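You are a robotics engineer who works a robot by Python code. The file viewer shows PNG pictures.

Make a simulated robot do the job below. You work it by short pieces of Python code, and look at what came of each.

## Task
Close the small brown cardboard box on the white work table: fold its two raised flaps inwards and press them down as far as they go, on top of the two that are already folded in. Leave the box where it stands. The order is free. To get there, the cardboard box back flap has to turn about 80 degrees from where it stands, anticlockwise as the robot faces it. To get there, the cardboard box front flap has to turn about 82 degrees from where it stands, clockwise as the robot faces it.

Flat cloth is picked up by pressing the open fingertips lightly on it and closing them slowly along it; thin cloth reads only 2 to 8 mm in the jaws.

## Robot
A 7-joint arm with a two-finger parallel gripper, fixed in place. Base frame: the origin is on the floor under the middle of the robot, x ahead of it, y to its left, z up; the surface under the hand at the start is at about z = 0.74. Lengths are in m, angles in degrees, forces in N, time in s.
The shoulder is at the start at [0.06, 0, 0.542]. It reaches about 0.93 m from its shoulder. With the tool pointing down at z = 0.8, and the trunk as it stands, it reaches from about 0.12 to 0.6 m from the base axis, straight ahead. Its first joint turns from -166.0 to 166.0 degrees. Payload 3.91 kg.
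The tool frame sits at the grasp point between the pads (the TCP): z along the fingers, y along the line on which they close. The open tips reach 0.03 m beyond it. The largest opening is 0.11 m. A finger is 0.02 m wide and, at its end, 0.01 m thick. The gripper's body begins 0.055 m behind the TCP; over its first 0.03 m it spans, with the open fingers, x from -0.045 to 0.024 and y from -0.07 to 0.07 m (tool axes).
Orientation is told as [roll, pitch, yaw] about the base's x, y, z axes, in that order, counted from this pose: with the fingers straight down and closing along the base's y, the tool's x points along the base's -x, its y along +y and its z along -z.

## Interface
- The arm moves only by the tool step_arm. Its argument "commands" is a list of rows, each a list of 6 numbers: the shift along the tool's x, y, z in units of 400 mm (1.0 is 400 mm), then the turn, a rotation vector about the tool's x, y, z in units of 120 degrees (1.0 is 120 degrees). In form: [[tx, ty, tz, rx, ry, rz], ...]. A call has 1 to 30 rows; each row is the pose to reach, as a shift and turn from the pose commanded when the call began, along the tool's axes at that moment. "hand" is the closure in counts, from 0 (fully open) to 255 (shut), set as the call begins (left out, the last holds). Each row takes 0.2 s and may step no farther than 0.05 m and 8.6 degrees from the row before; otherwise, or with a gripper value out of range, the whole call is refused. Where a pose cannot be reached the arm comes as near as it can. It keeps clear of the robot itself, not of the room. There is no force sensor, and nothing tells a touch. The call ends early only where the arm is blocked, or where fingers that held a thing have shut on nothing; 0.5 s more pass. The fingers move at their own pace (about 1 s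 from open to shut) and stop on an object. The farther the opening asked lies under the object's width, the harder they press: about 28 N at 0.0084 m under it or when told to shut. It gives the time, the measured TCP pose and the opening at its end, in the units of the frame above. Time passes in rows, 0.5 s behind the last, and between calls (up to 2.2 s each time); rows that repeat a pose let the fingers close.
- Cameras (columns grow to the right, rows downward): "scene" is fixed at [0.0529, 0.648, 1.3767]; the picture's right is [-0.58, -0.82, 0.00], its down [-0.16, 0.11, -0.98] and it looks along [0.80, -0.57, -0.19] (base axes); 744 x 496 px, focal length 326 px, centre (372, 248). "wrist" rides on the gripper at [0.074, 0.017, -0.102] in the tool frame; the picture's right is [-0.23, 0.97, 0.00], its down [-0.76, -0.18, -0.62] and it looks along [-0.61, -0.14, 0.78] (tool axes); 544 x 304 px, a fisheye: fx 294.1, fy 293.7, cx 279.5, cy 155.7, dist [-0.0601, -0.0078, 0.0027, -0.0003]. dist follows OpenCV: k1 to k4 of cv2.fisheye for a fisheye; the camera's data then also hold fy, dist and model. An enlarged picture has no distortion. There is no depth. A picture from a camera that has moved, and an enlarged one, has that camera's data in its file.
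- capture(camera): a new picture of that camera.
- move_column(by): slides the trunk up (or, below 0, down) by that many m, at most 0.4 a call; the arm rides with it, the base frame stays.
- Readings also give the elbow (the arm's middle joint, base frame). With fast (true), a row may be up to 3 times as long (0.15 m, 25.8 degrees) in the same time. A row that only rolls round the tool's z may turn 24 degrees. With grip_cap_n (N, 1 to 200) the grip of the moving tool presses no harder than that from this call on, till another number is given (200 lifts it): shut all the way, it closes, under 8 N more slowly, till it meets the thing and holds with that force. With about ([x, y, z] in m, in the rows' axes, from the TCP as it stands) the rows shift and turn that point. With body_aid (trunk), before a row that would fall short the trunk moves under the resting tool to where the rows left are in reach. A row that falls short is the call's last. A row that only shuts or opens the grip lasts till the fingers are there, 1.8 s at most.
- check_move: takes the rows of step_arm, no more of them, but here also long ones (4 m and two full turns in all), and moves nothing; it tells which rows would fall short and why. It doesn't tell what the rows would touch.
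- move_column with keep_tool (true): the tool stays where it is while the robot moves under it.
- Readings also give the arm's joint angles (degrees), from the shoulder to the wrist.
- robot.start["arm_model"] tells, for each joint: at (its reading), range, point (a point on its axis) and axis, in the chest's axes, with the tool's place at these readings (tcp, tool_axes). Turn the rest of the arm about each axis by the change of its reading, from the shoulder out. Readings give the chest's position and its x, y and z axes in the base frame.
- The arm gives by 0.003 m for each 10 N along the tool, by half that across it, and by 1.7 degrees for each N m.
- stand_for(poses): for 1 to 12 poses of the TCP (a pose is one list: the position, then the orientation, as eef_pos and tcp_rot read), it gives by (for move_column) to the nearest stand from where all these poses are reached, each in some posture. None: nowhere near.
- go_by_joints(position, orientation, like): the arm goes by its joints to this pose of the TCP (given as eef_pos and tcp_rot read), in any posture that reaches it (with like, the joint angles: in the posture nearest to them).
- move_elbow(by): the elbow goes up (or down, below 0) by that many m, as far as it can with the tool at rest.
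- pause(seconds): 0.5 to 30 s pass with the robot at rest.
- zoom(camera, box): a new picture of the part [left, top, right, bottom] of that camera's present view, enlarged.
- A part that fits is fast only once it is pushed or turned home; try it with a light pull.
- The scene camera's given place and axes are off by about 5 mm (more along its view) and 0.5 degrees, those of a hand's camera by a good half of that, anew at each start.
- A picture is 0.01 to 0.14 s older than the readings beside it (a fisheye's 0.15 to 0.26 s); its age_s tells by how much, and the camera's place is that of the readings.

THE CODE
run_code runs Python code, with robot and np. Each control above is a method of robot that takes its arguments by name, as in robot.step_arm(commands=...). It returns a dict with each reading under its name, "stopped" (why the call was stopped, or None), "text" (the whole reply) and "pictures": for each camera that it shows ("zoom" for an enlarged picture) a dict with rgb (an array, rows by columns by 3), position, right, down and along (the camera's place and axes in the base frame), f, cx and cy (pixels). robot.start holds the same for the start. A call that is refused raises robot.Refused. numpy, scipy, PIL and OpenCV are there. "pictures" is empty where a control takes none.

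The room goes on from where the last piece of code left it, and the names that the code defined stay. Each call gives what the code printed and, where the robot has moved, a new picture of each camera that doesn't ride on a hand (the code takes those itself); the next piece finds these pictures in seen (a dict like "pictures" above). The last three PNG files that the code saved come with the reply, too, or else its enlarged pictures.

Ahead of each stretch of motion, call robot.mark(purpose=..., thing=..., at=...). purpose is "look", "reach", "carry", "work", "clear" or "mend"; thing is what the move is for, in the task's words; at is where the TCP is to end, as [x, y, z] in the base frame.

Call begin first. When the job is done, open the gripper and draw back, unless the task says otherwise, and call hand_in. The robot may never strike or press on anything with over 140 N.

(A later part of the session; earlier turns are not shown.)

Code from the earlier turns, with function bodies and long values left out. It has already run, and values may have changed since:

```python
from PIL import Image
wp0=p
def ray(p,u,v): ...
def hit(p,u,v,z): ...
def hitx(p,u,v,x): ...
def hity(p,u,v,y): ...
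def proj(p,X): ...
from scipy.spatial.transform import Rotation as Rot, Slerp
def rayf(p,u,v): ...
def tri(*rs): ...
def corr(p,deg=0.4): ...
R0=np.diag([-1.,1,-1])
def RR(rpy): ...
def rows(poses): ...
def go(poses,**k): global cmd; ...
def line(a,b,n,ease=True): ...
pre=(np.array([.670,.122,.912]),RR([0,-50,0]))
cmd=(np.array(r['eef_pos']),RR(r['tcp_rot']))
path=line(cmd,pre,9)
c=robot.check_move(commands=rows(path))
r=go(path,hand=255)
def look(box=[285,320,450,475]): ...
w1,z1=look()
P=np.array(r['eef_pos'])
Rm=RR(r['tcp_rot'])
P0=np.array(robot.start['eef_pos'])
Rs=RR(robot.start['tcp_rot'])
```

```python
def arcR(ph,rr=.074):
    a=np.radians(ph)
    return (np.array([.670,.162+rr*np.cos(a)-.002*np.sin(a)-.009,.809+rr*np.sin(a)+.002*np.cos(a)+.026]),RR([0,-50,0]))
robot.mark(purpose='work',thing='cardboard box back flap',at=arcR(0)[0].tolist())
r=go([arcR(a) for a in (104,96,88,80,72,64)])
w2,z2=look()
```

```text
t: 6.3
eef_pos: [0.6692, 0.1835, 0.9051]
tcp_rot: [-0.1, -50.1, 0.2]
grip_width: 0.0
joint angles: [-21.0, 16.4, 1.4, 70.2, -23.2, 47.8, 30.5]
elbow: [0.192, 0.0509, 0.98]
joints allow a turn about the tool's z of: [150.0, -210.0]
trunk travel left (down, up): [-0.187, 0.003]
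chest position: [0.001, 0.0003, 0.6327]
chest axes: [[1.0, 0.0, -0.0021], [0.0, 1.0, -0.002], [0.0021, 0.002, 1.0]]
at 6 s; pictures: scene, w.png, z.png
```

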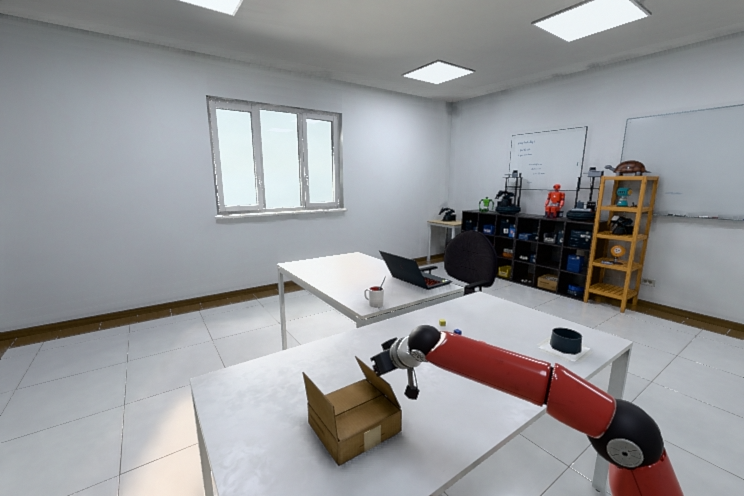

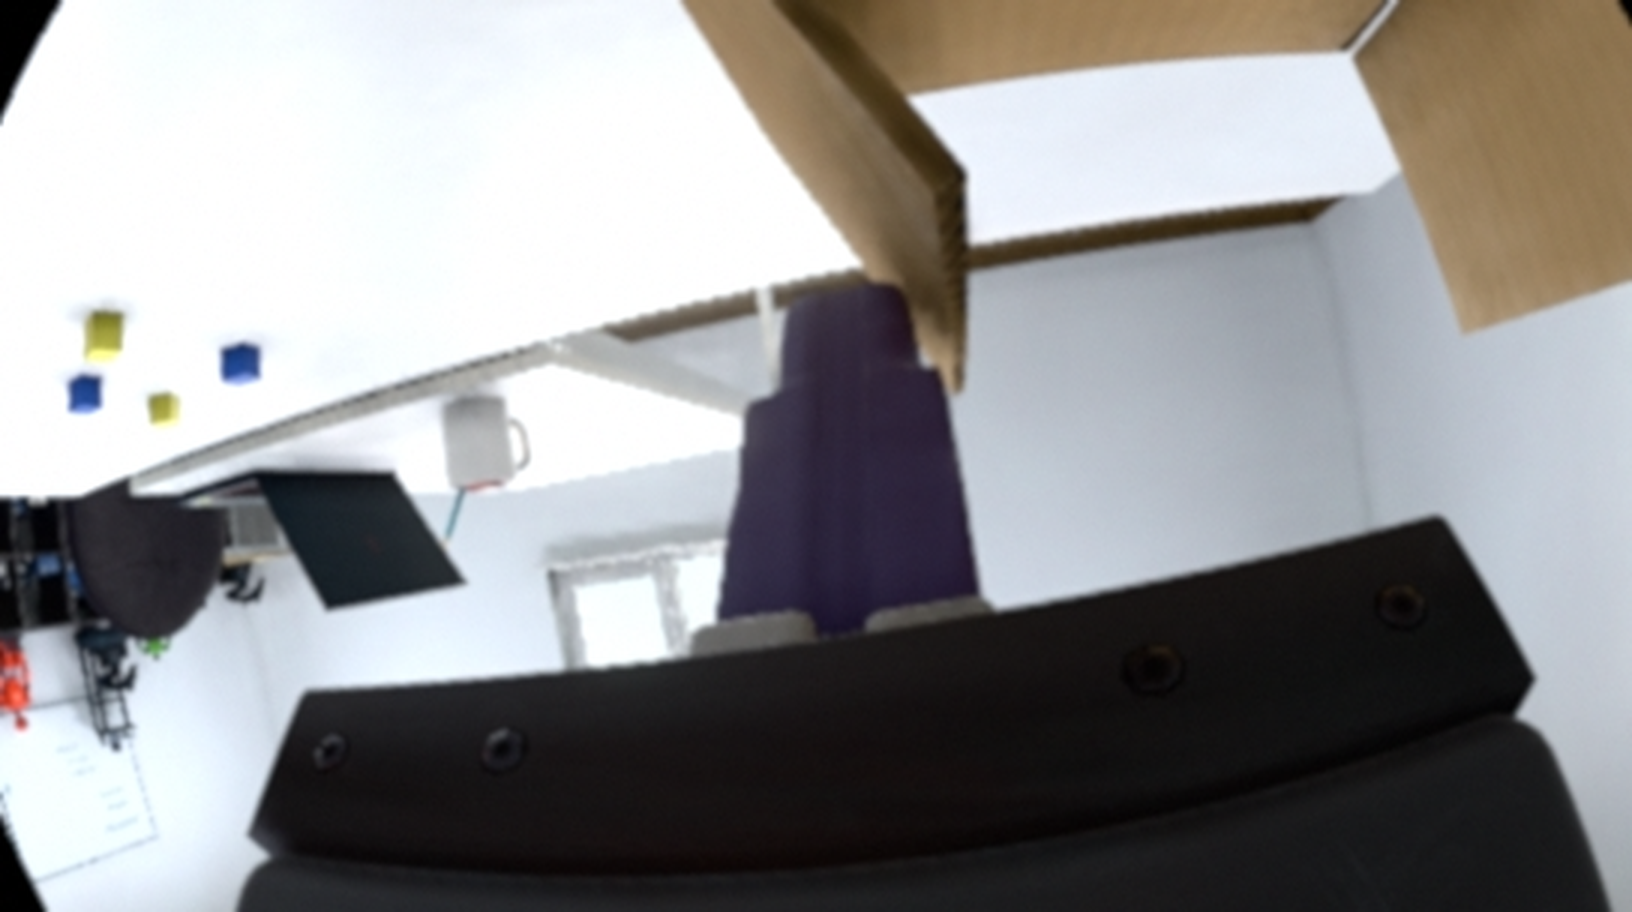

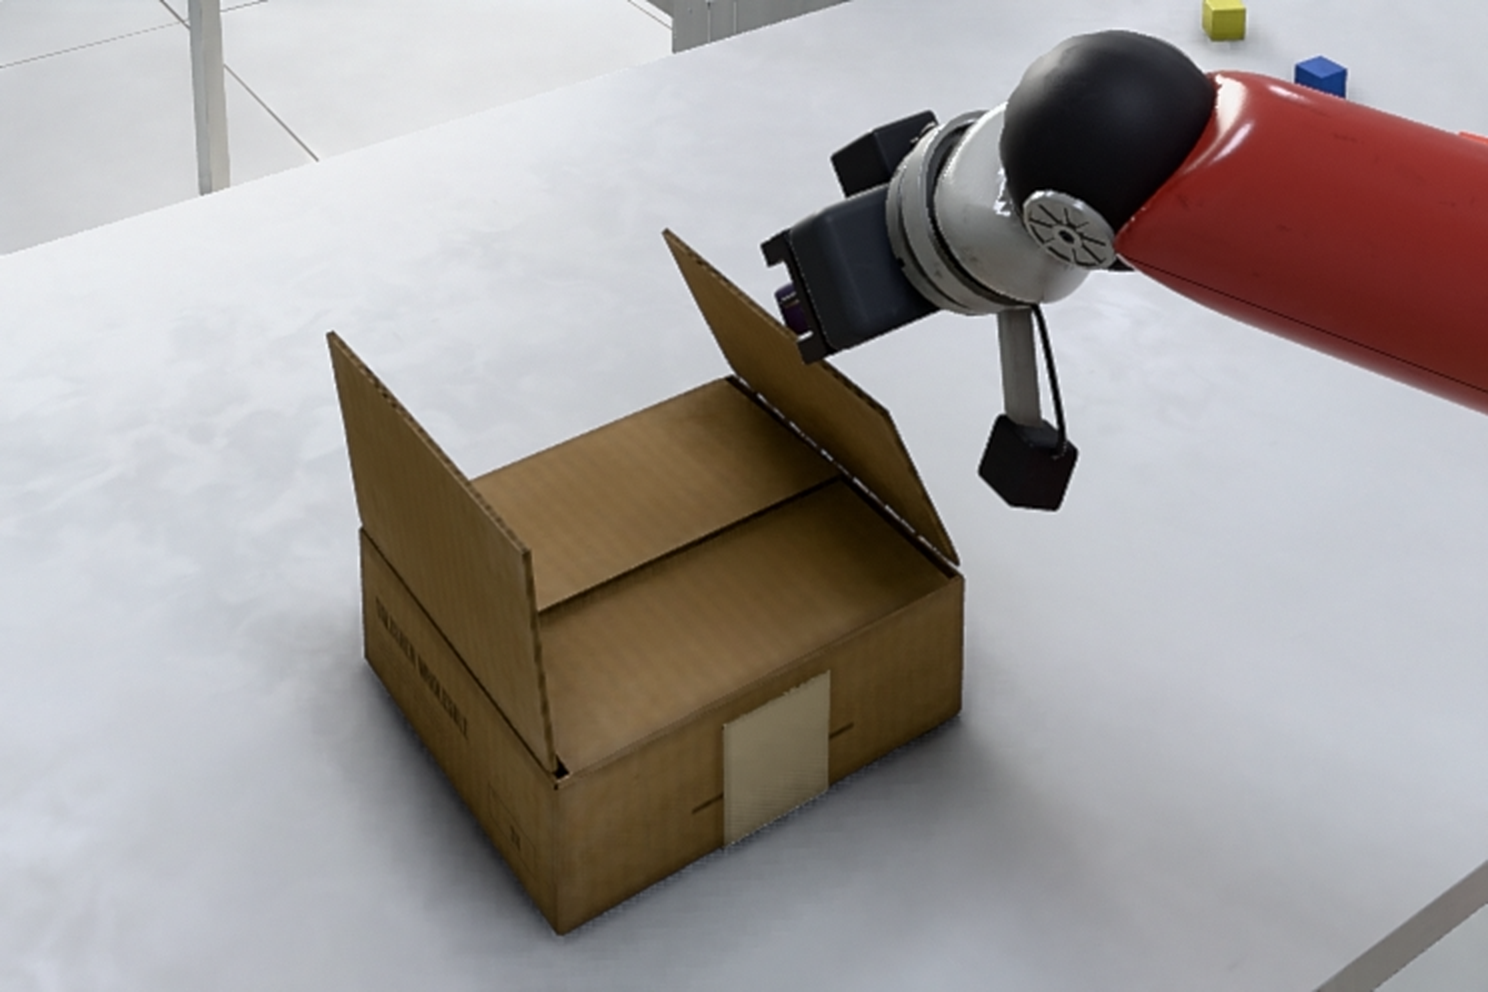

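```python
r=go([arcR(a) for a in (56,47,38,29,20,12,5,0)])
print(cmd[0])
w3,z3=look()
```

```text
t: 8.3
eef_pos: [0.6688, 0.2273, 0.8416]
tcp_rot: [0.1, -50.2, 0.1]
grip_width: 0.0
joint angles: [-27.2, 18.5, -0.9, 77.9, -30.9, 40.7, 42.2]
elbow: [0.1988, 0.0696, 0.9741]
joints allow a turn about the tool's z of: [180.0, -230.0]
trunk travel left (down, up): [-0.187, 0.003]
chest position: [0.0007, 0.0004, 0.6328]
chest axes: [[1.0, 0.0, -0.0016], [0.0, 1.0, -0.0021], [0.0016, 0.0021, 1.0]]
[0.67  0.227 0.837]
at 8 s; pictures: scene, w.png, z.png
```

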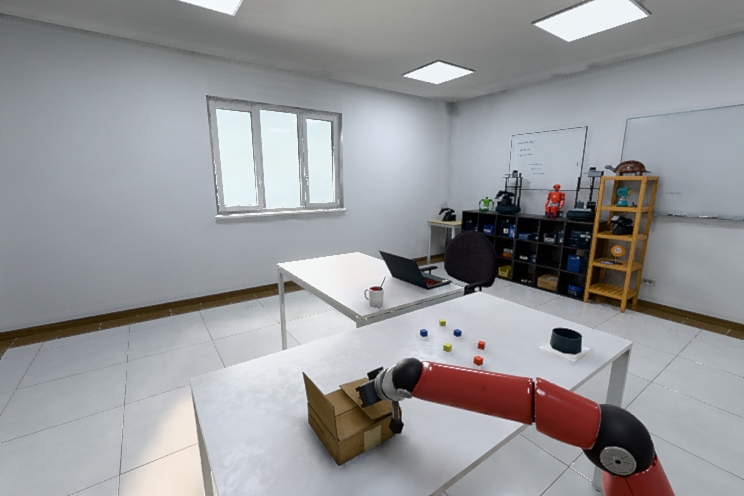

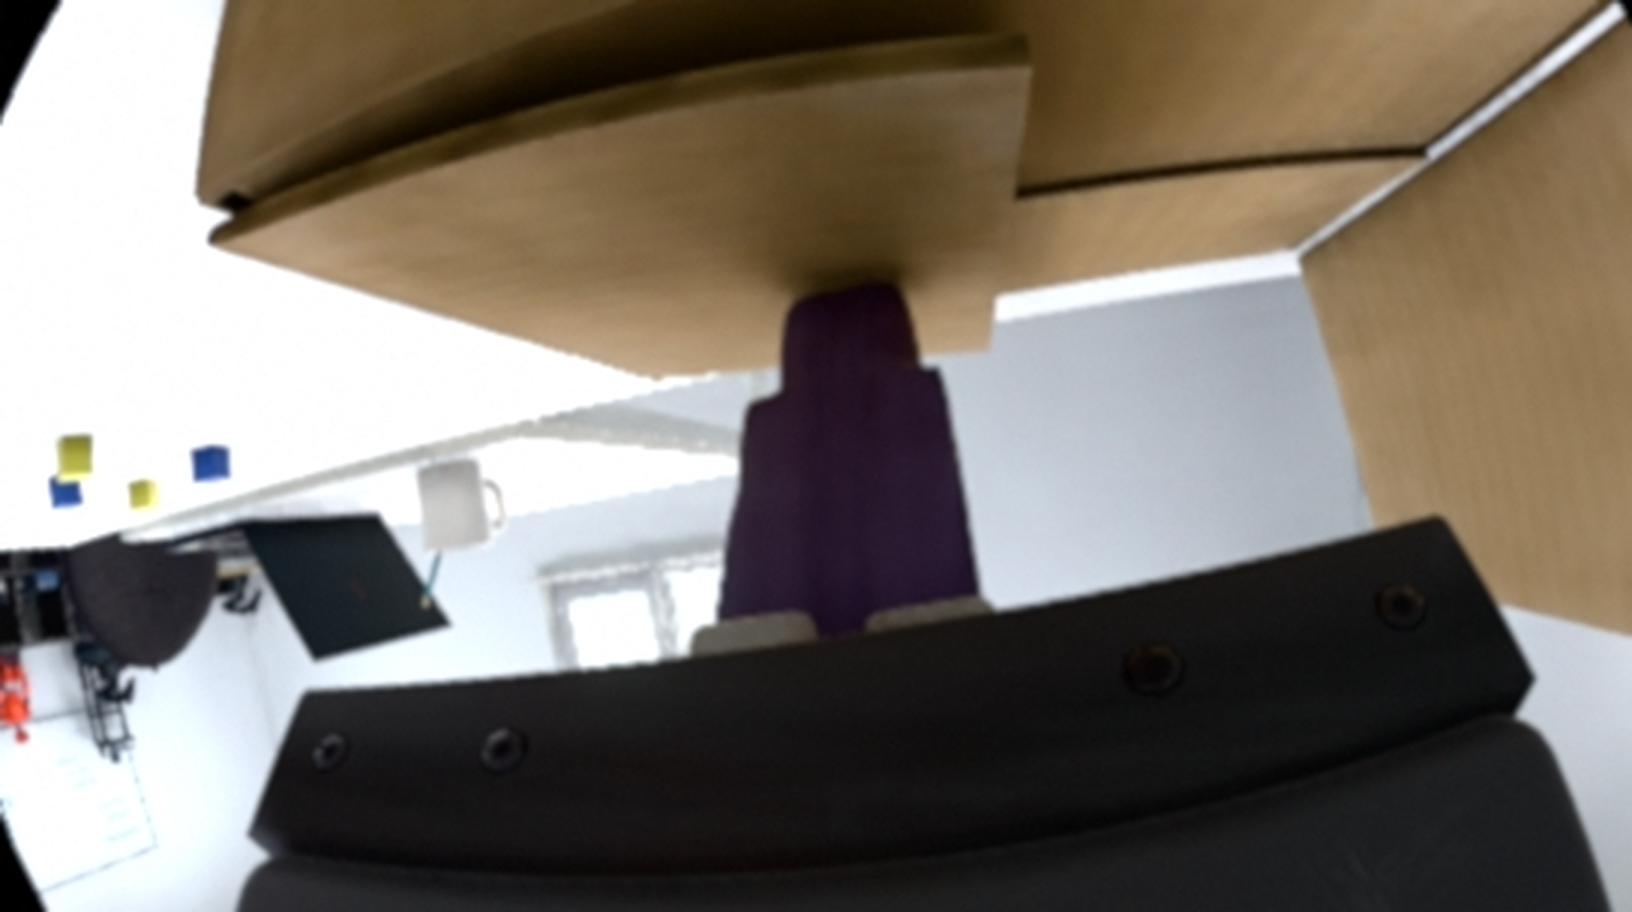

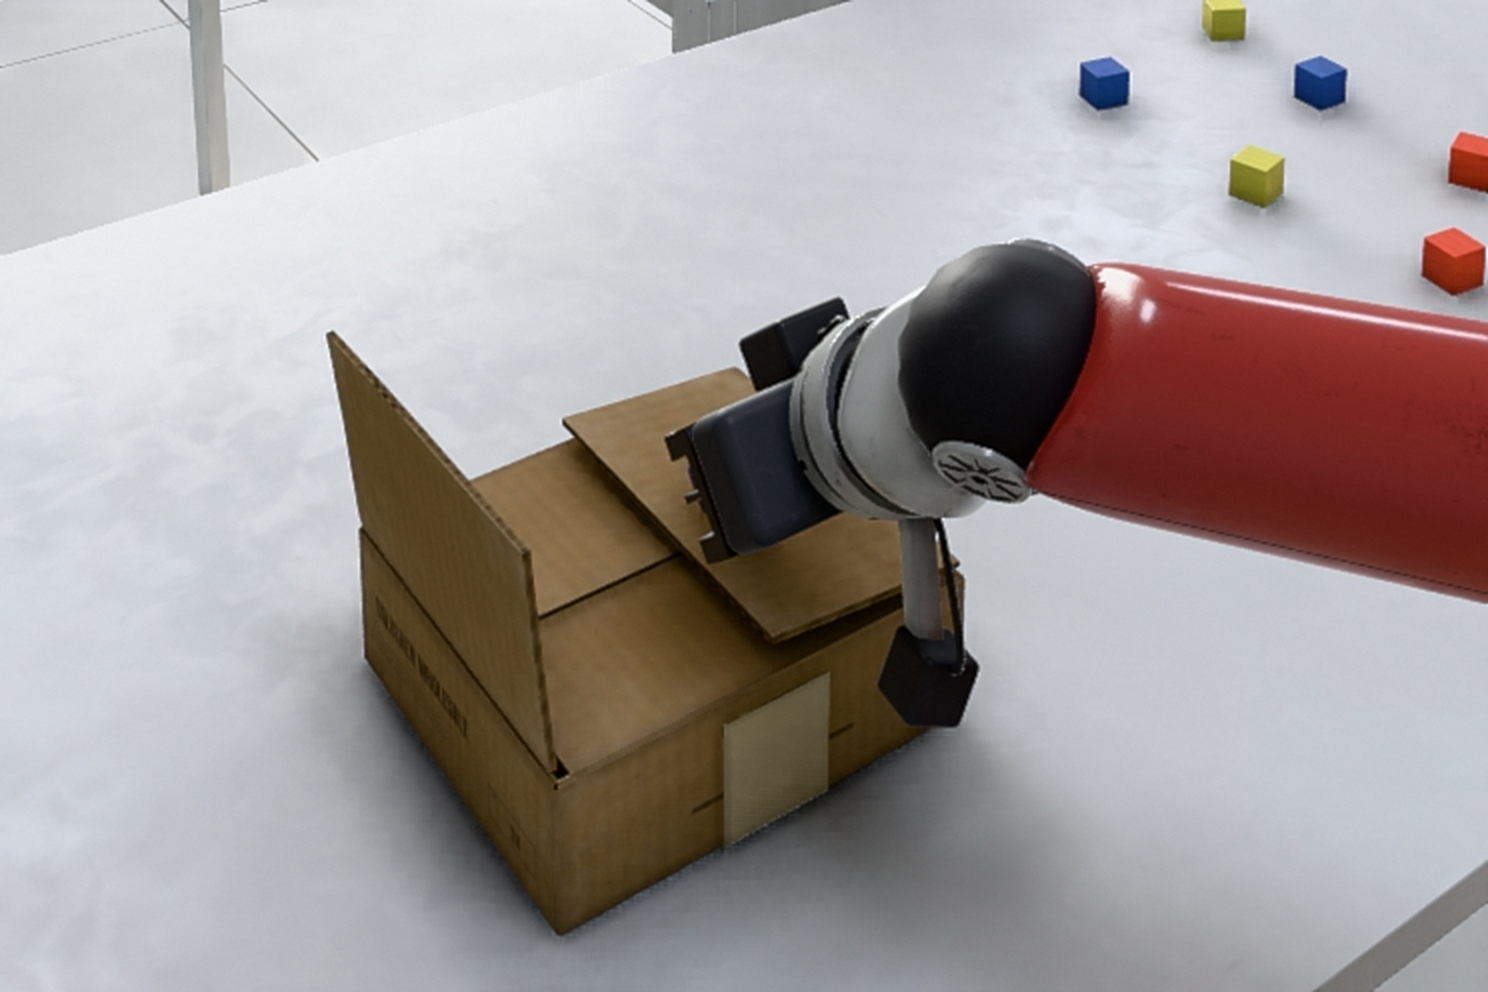

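```python
q=corr(z3,.35);q1=corr(z1,.35);q2=corr(z2,.35)
xn,xf=.6145,.7755
pn=[hitx(q1,974/2,354/2,xn),hitx(q2,888/2,411/2,xn),hitx(q,774/2,639/2,xn)]
pf=[hitx(q1,748/2,186/2,xf),hitx(q2,666/2,231/2,xf),hitx(q,563/2,421/2,xf)]
print(pn,hitx(q1,958/2,563/2,xn));print(pf,hitx(q1,735/2,371/2,xf))
for uv in [(1028,52),(215,236)]:
    d=rayf(w3,uv[0]/3,uv[1]/3);print(w3['position']+d*(.610-w3['position'][0])/d[0])
print(tri((q['position'],ray(q,774/2,639/2)),(w3['position'],rayf(w3,1028/3,52/3))))
print(tri((q['position'],ray(q,958/2,563/2)),(w3['position'],rayf(w3,215/3,236/3))))
z=robot.zoom(camera='scene',box=[330,370,414,426])['pictures']['zoom'];Image.fromarray(z['rgb']).resize((1488,992),Image.LANCZOS).save('z.png');zA=z
z=robot.zoom(camera='wrist',box=[50,0,370,140])['pictures']['zoom'];Image.fromarray(z['rgb']).resize((1632,912),Image.LANCZOS).save('w.png')
```

```text
[array([0.6145, 0.1538, 0.8971]), array([0.6145, 0.197 , 0.8889]), array([0.6145, 0.2507, 0.814 ])] [0.6145 0.1599 0.8061]
[array([0.7755, 0.1514, 0.8967]), array([0.7755, 0.196 , 0.8889]), array([0.7755, 0.2503, 0.8156])] [0.7755 0.159  0.8055]
[0.61   0.2562 0.8172]
[0.61   0.1667 0.8084]
(array([0.6081, 0.2553, 0.8191]), [0.001, 0.001])
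(array([0.6173, 0.1578, 0.8036]), [0.0003, 0.0003])
at 8 s; pictures: z.png, w.png
```

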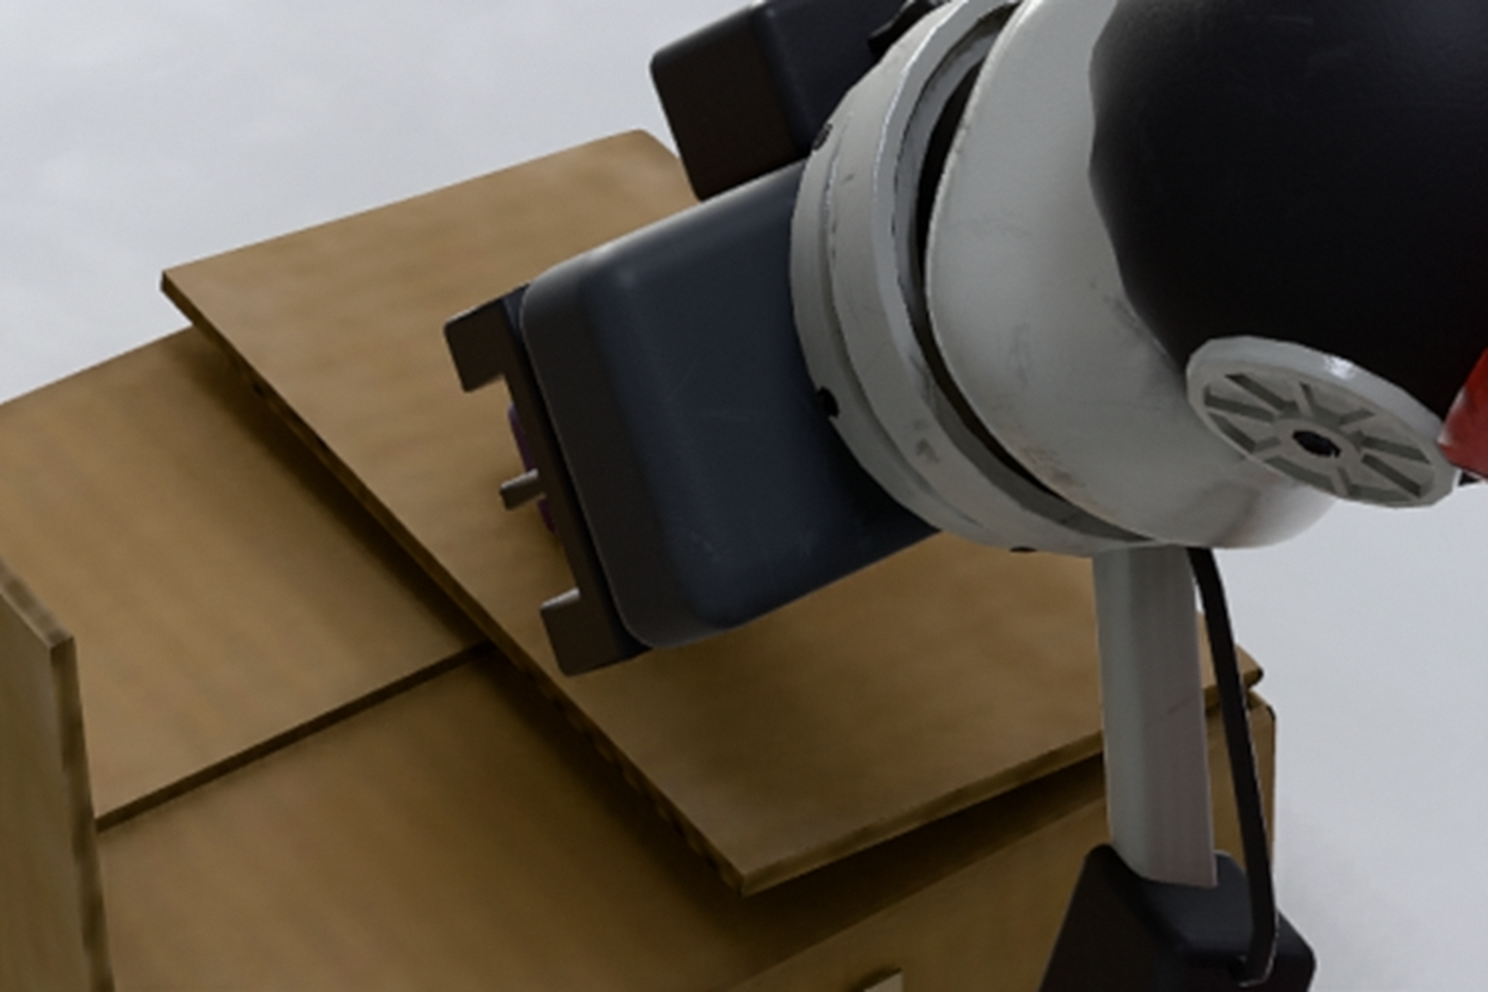

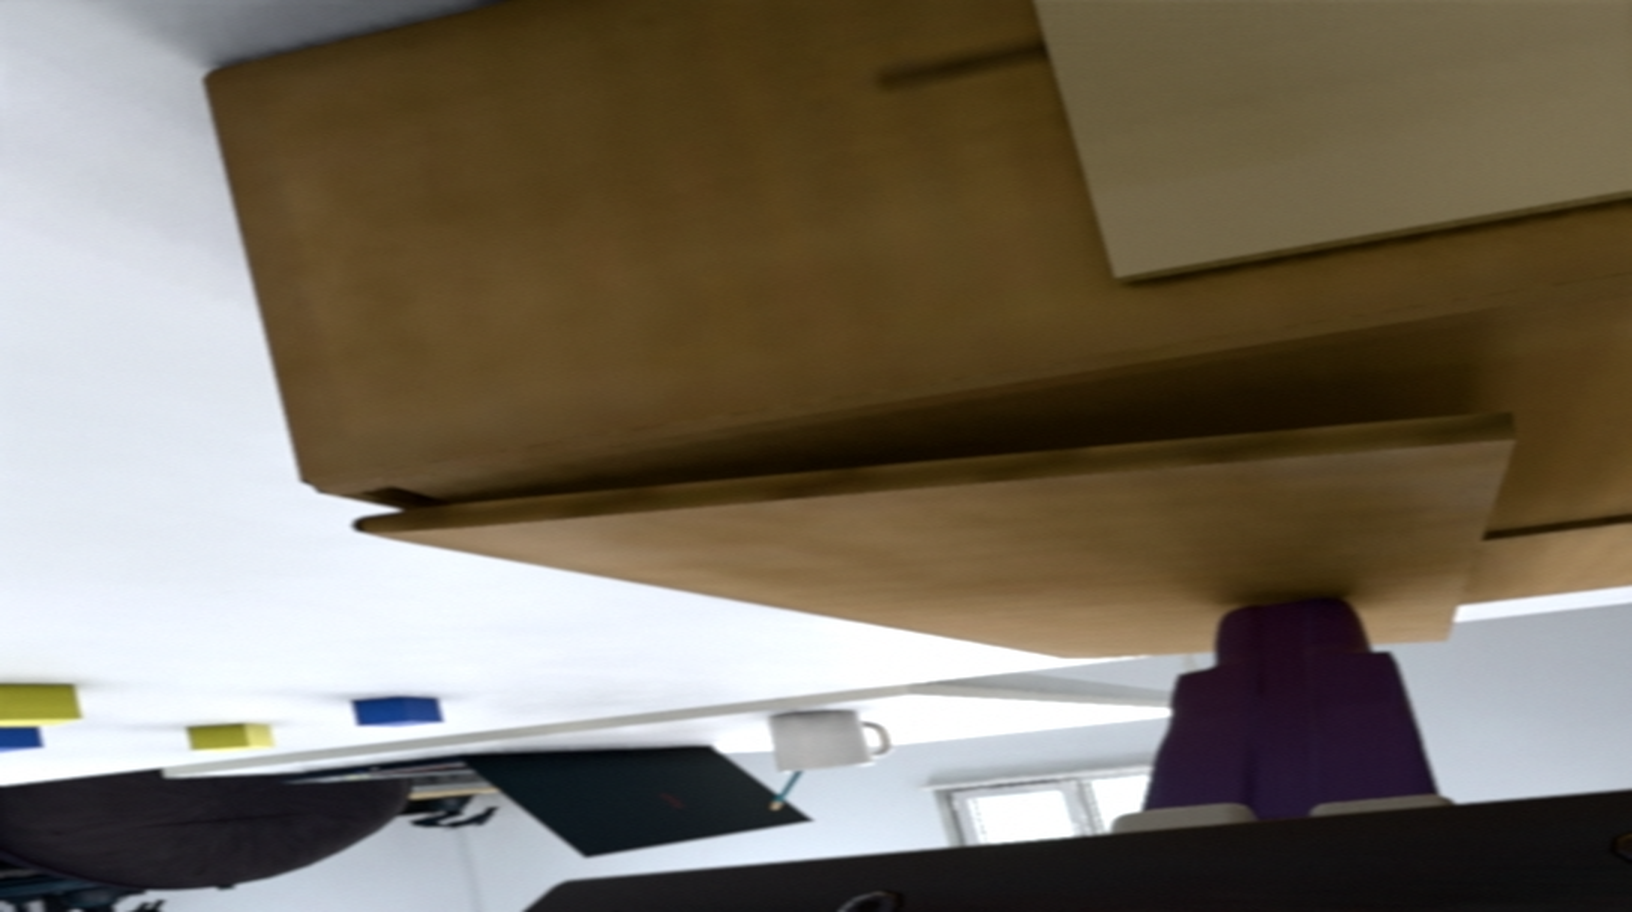

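```python
p=cmd[0].copy()
r=go([(p+[0,0,-.002],cmd[1]),(p+[0,0,-.004],cmd[1])])
print(cmd[0])
w4,z4=look([330,370,414,426])
```

```text
t: 9.2
eef_pos: [0.6671, 0.2268, 0.8392]
tcp_rot: [0.1, -50.3, 0.1]
grip_width: 0.0
joint angles: [-27.5, 18.4, -1.2, 78.6, -31.3, 40.2, 42.8]
elbow: [0.1971, 0.0706, 0.9739]
joints allow a turn about the tool's z of: [180.0, -230.0]
trunk travel left (down, up): [-0.187, 0.003]
chest position: [0.0006, 0.0002, 0.6328]
chest axes: [[1.0, -0.0001, -0.0013], [0.0001, 1.0, -0.0019], [0.0013, 0.0019, 1.0]]
[0.67  0.227 0.833]
at 9 s; pictures: scene, w.png, z.png
```

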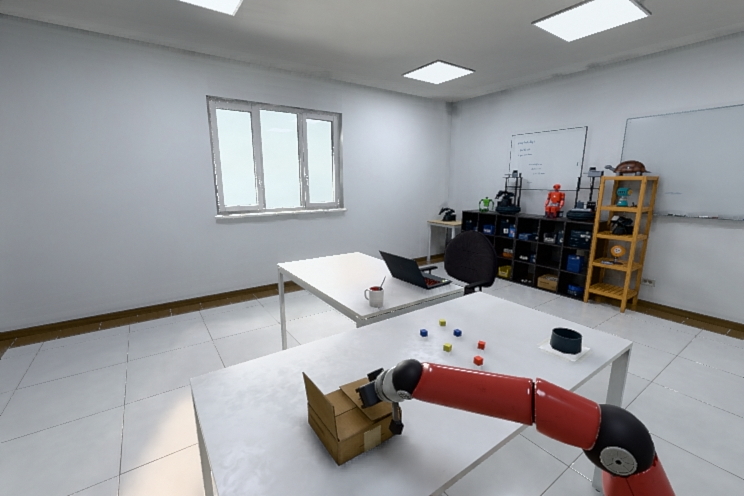

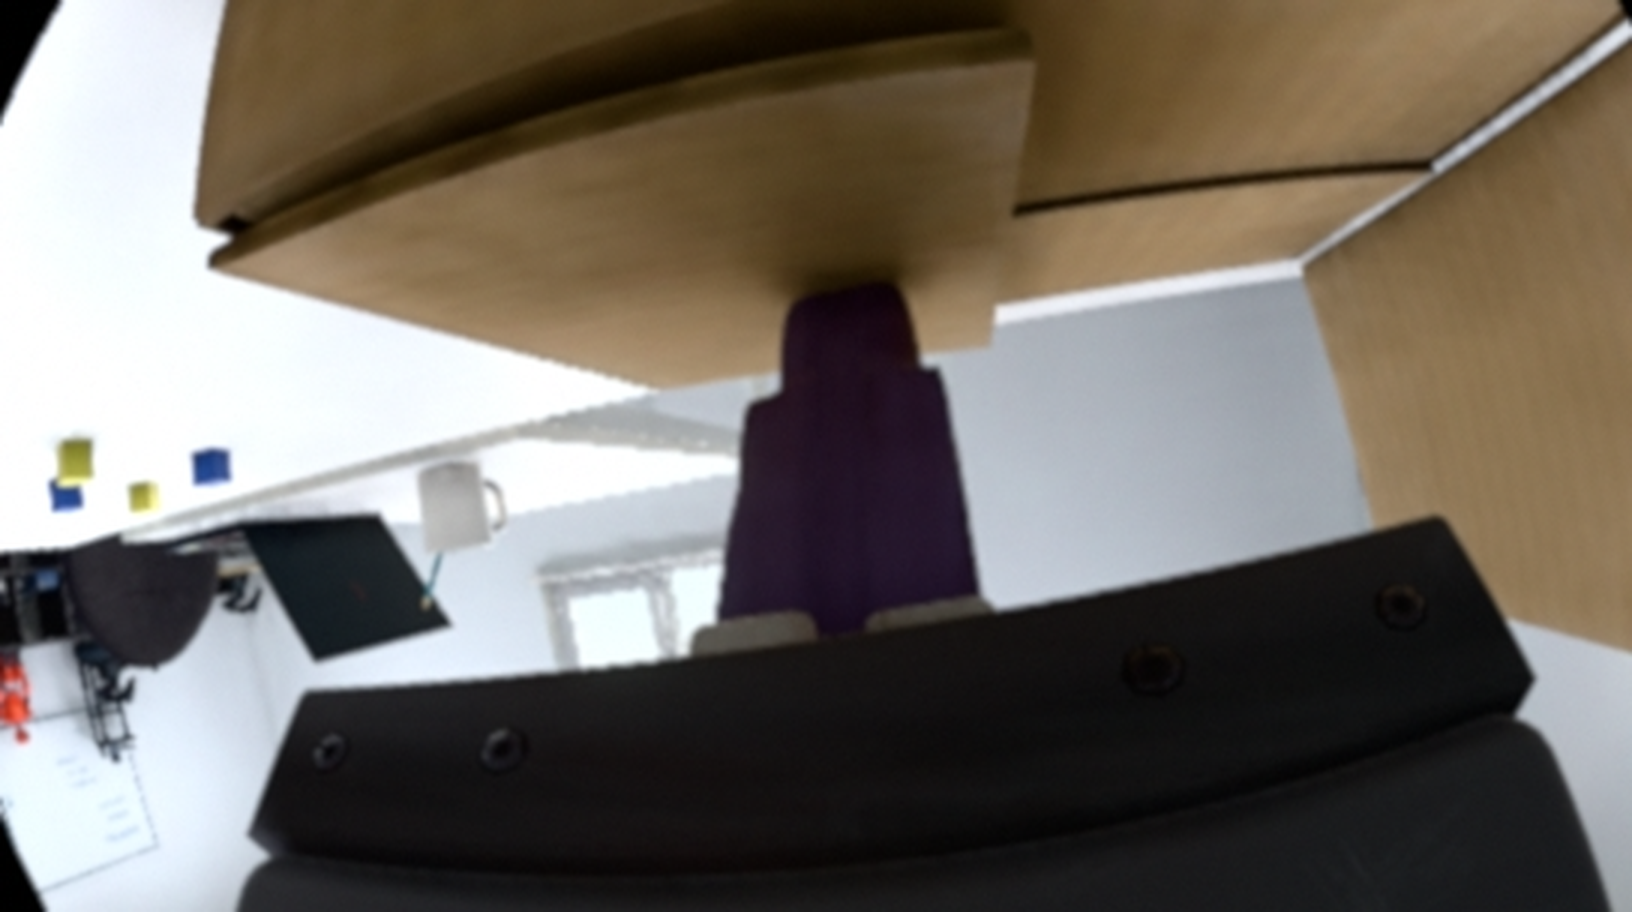

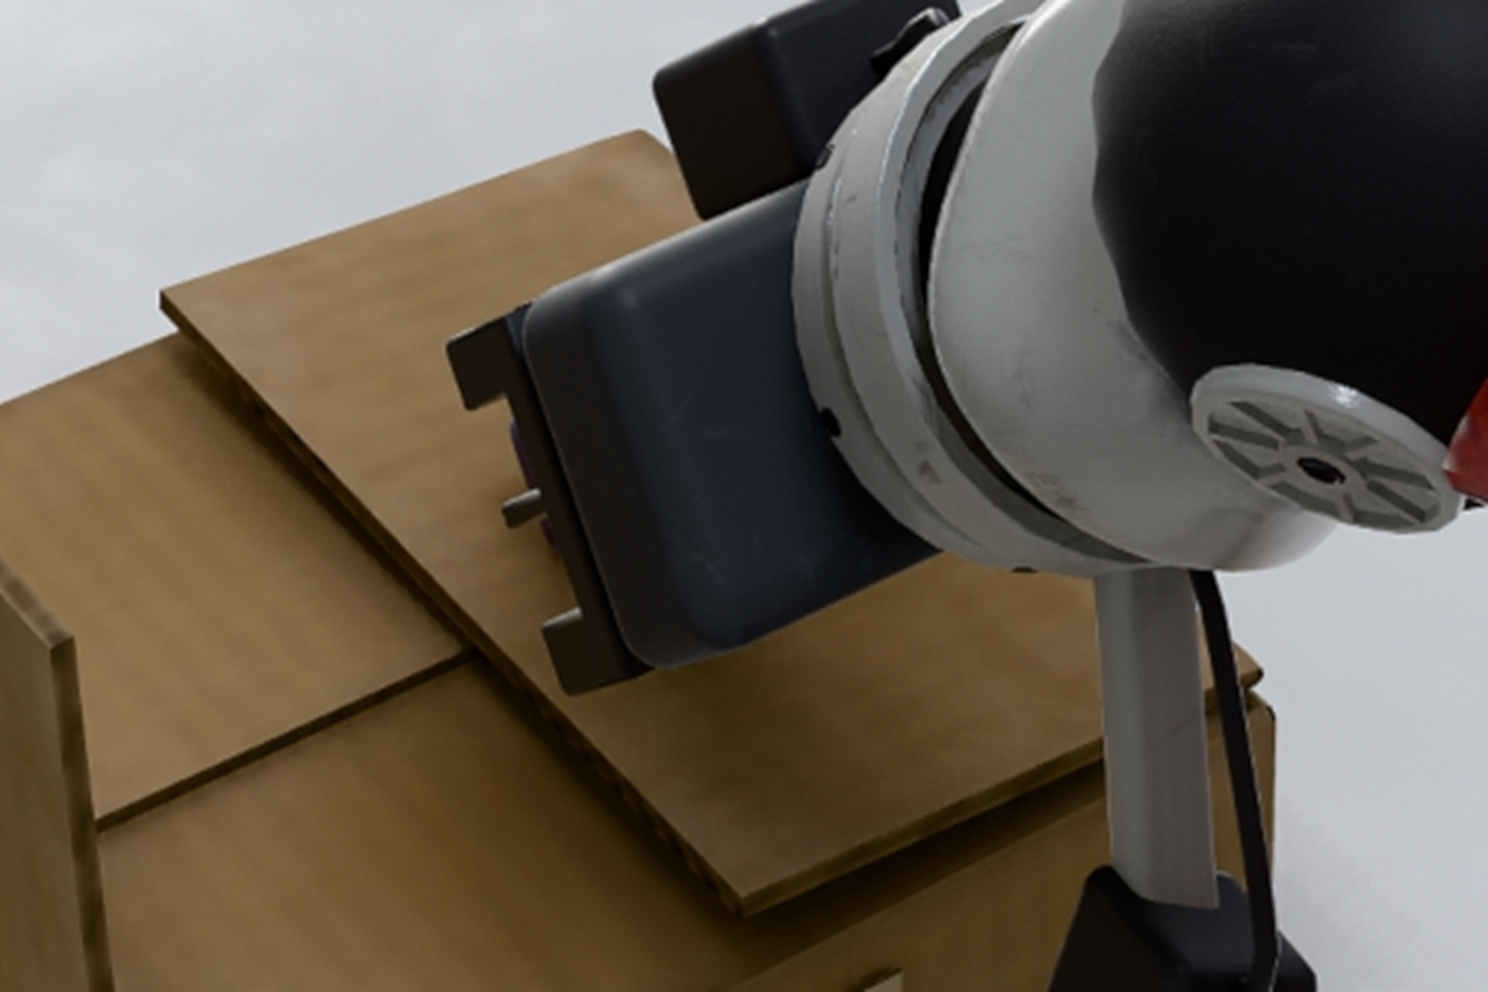

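```python
def arcL(ph,rr=.074):
    a=np.radians(ph);s=np.clip(ph/100,0,1)
    R=RR([0,-50-3*s,5*s])
    tip=np.array([.683,.346-rr*np.cos(a)+.002*np.sin(a)+.009,.809+rr*np.sin(a)+.002*np.cos(a)-.001])
    return (tip-R@[.01,0,.03],R)
W=[([.669,.228,.848],[0,-50,0]),([.667,.234,.875],[0,-50.5,1]),([.664,.249,.904],[0,-51.5,2.5]),([.660,.275,.929],[0,-53,4.5]),([.656,.309,.942],[0,-54.5,7]),([.654,.343,.944],[0,-55.5,9]),([.654,.372,.941],[0,-56,9.5]),([.658,.387,.927],[0,-55,7.5]),([.664,.388,.909],[0,-53,5])]
over=[(np.array(p),RR(o)) for p,o in W]
fold=[arcL(a) for a in (106,97,88,79,70,61,52,43,34,25,17,10,4,0)]
print(fold[0][0],fold[-1][0])
print(robot.check_move(commands=rows(over+fold))['text'])
```

```text
[0.6651 0.3758 0.9046] [0.6664 0.281  0.8369]
every row is in reach
at 9 s; pictures: scene
```

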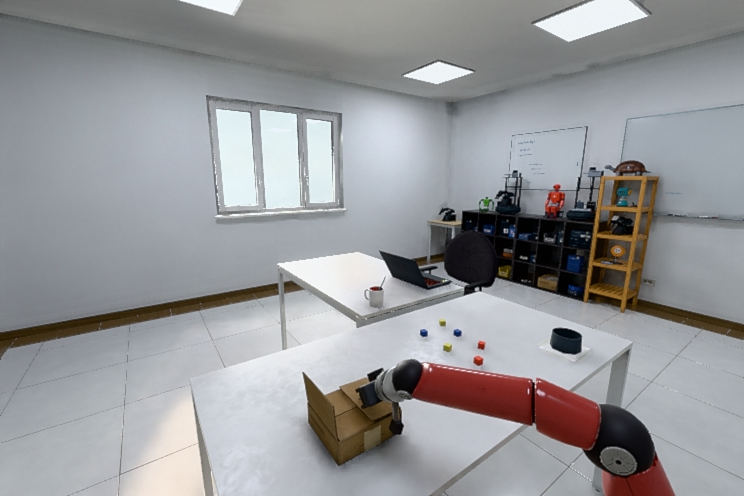

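```python
robot.mark(purpose='reach',thing='cardboard box front flap',at=over[-1][0].tolist())
r=go(over)
w5,z5=look()
```

```text
t: 11.4
eef_pos: [0.6616, 0.389, 0.9129]
tcp_rot: [0.2, -53.3, 4.6]
grip_width: 0.0
joint angles: [-39.9, 35.2, 1.4, 40.5, -33.2, 61.0, 40.7]
elbow: [0.2476, 0.1579, 0.9163]
joints allow a turn about the tool's z of: [140.0, -220.0]
trunk travel left (down, up): [-0.187, 0.003]
chest position: [0.0016, 0.0023, 0.6315]
chest axes: [[1.0, 0.0, -0.0023], [0.0, 1.0, -0.0034], [0.0023, 0.0034, 1.0]]
at 11 s; pictures: scene, w.png, z.png
```

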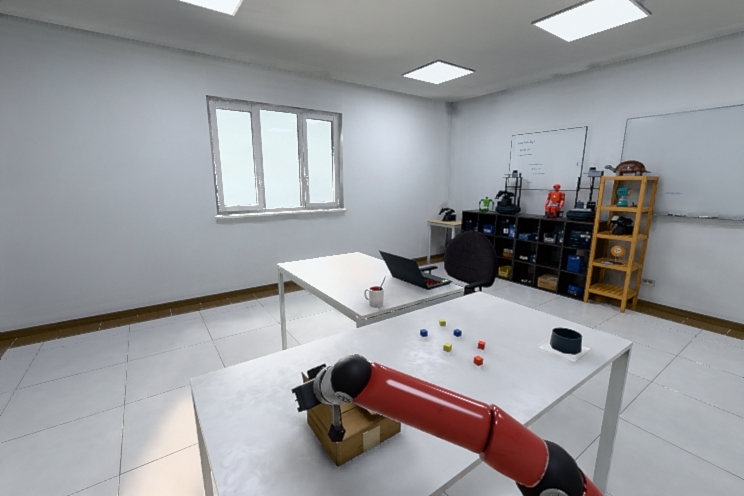

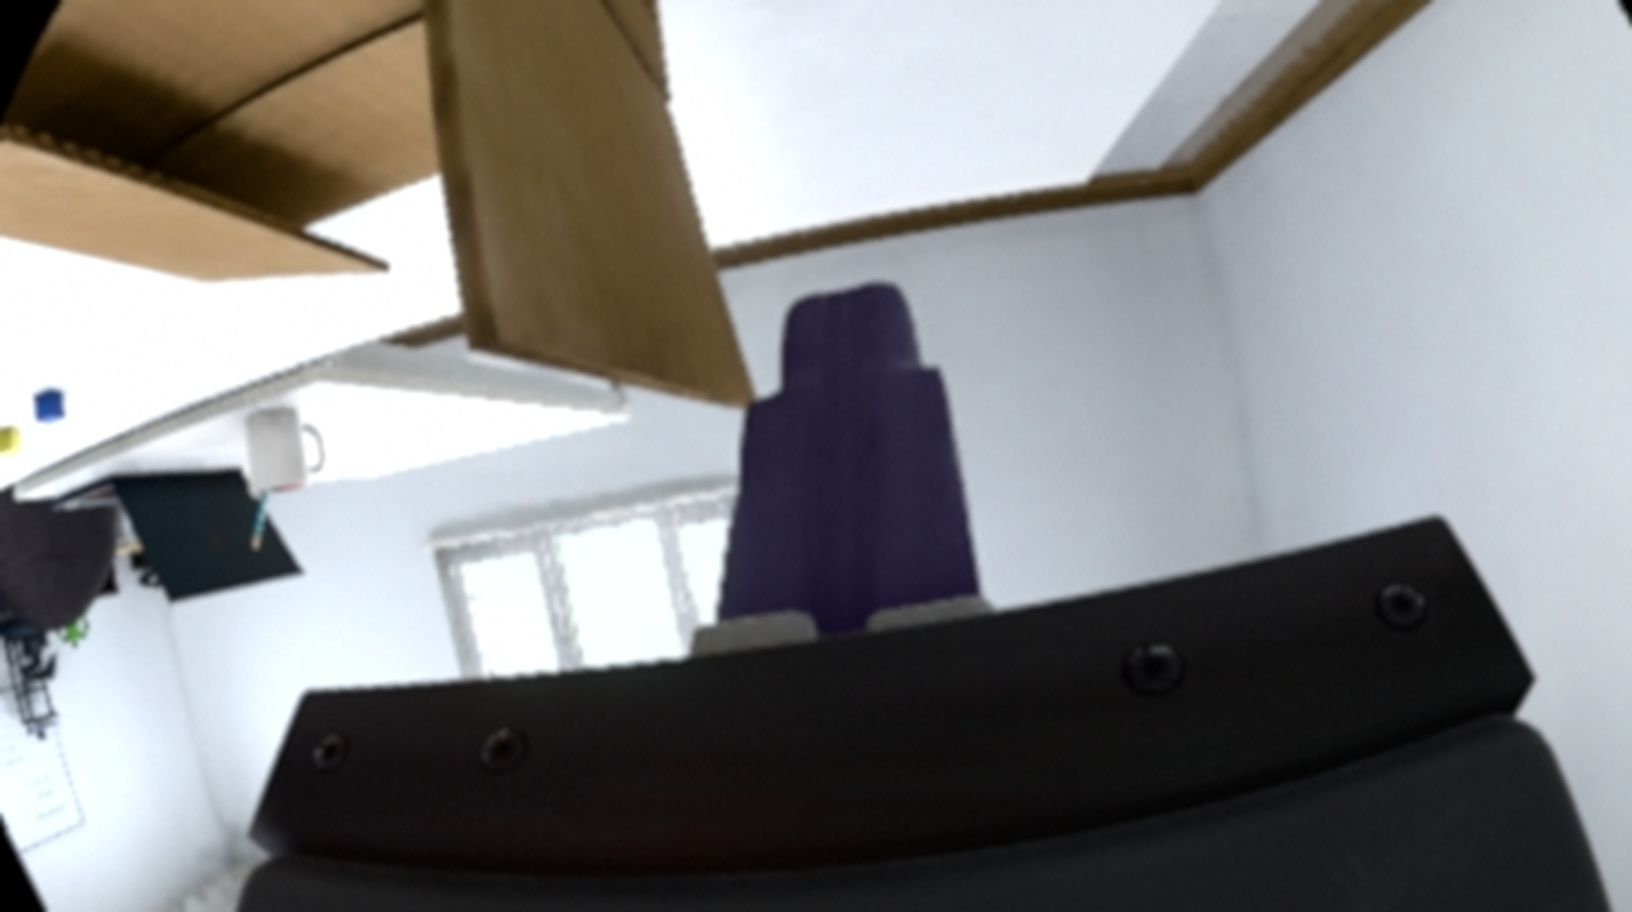

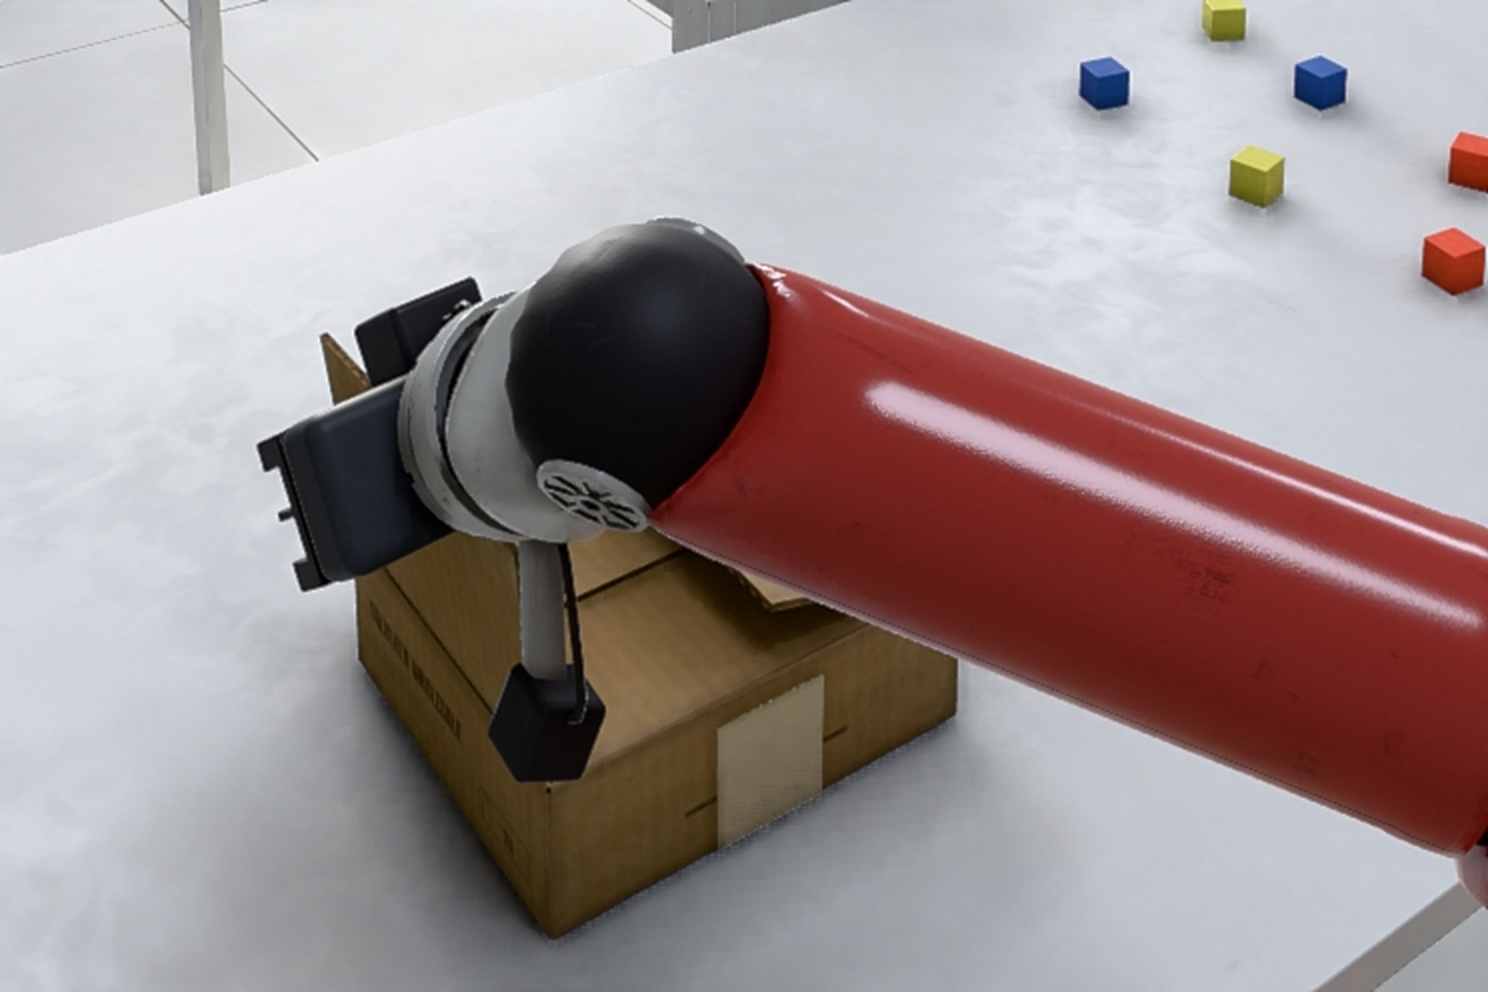

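```python
q=corr(z5,.35)
print('box',hit(q,553/2,938/2,.74),hit(q1,560/2,935/2,.74),hit(q,956/2,714/2,.74),hit(q1,961/2,711/2,.74))
t=hitx(q,771/2,609/2,xn);print(t,np.degrees(np.arctan2(t[2]-.8061,t[1]-.163)))
def wx(w,u,v,x):
    d=rayf(w,u/3,v/3);return w['position']+d*(x-w['position'][0])/d[0]
a,b=wx(w5,388,268,.772),wx(w5,205,281,.772);print(a,b,np.degrees(np.arctan2(*(a-b)[[2,1]])))
print(wx(w5,483,350,.611),wx(w5,750,405,.772))
z=robot.zoom(camera='scene',box=[330,390,414,446])['pictures']['zoom'];Image.fromarray(z['rgb']).resize((1488,992),Image.LANCZOS).save('z.png');zB=z
z=robot.zoom(camera='wrist',box=[0,20,180,120])['pictures']['zoom'];Image.fromarray(z['rgb']).resize((1632,912),Image.LANCZOS).save('w.png');wB=z
```

```text
box [0.6122 0.3489 0.74  ] [0.6118 0.3463 0.74  ] [0.6108 0.1626 0.74  ] [0.6109 0.1599 0.74  ]
[0.6145 0.2521 0.8275] 13.514628315420522
[0.772  0.2526 0.8308] [0.772  0.1628 0.808 ] 14.255664451199609
[0.611  0.3596 0.8989] [0.772  0.3609 0.8981]
at 11 s; pictures: z.png, w.png
```

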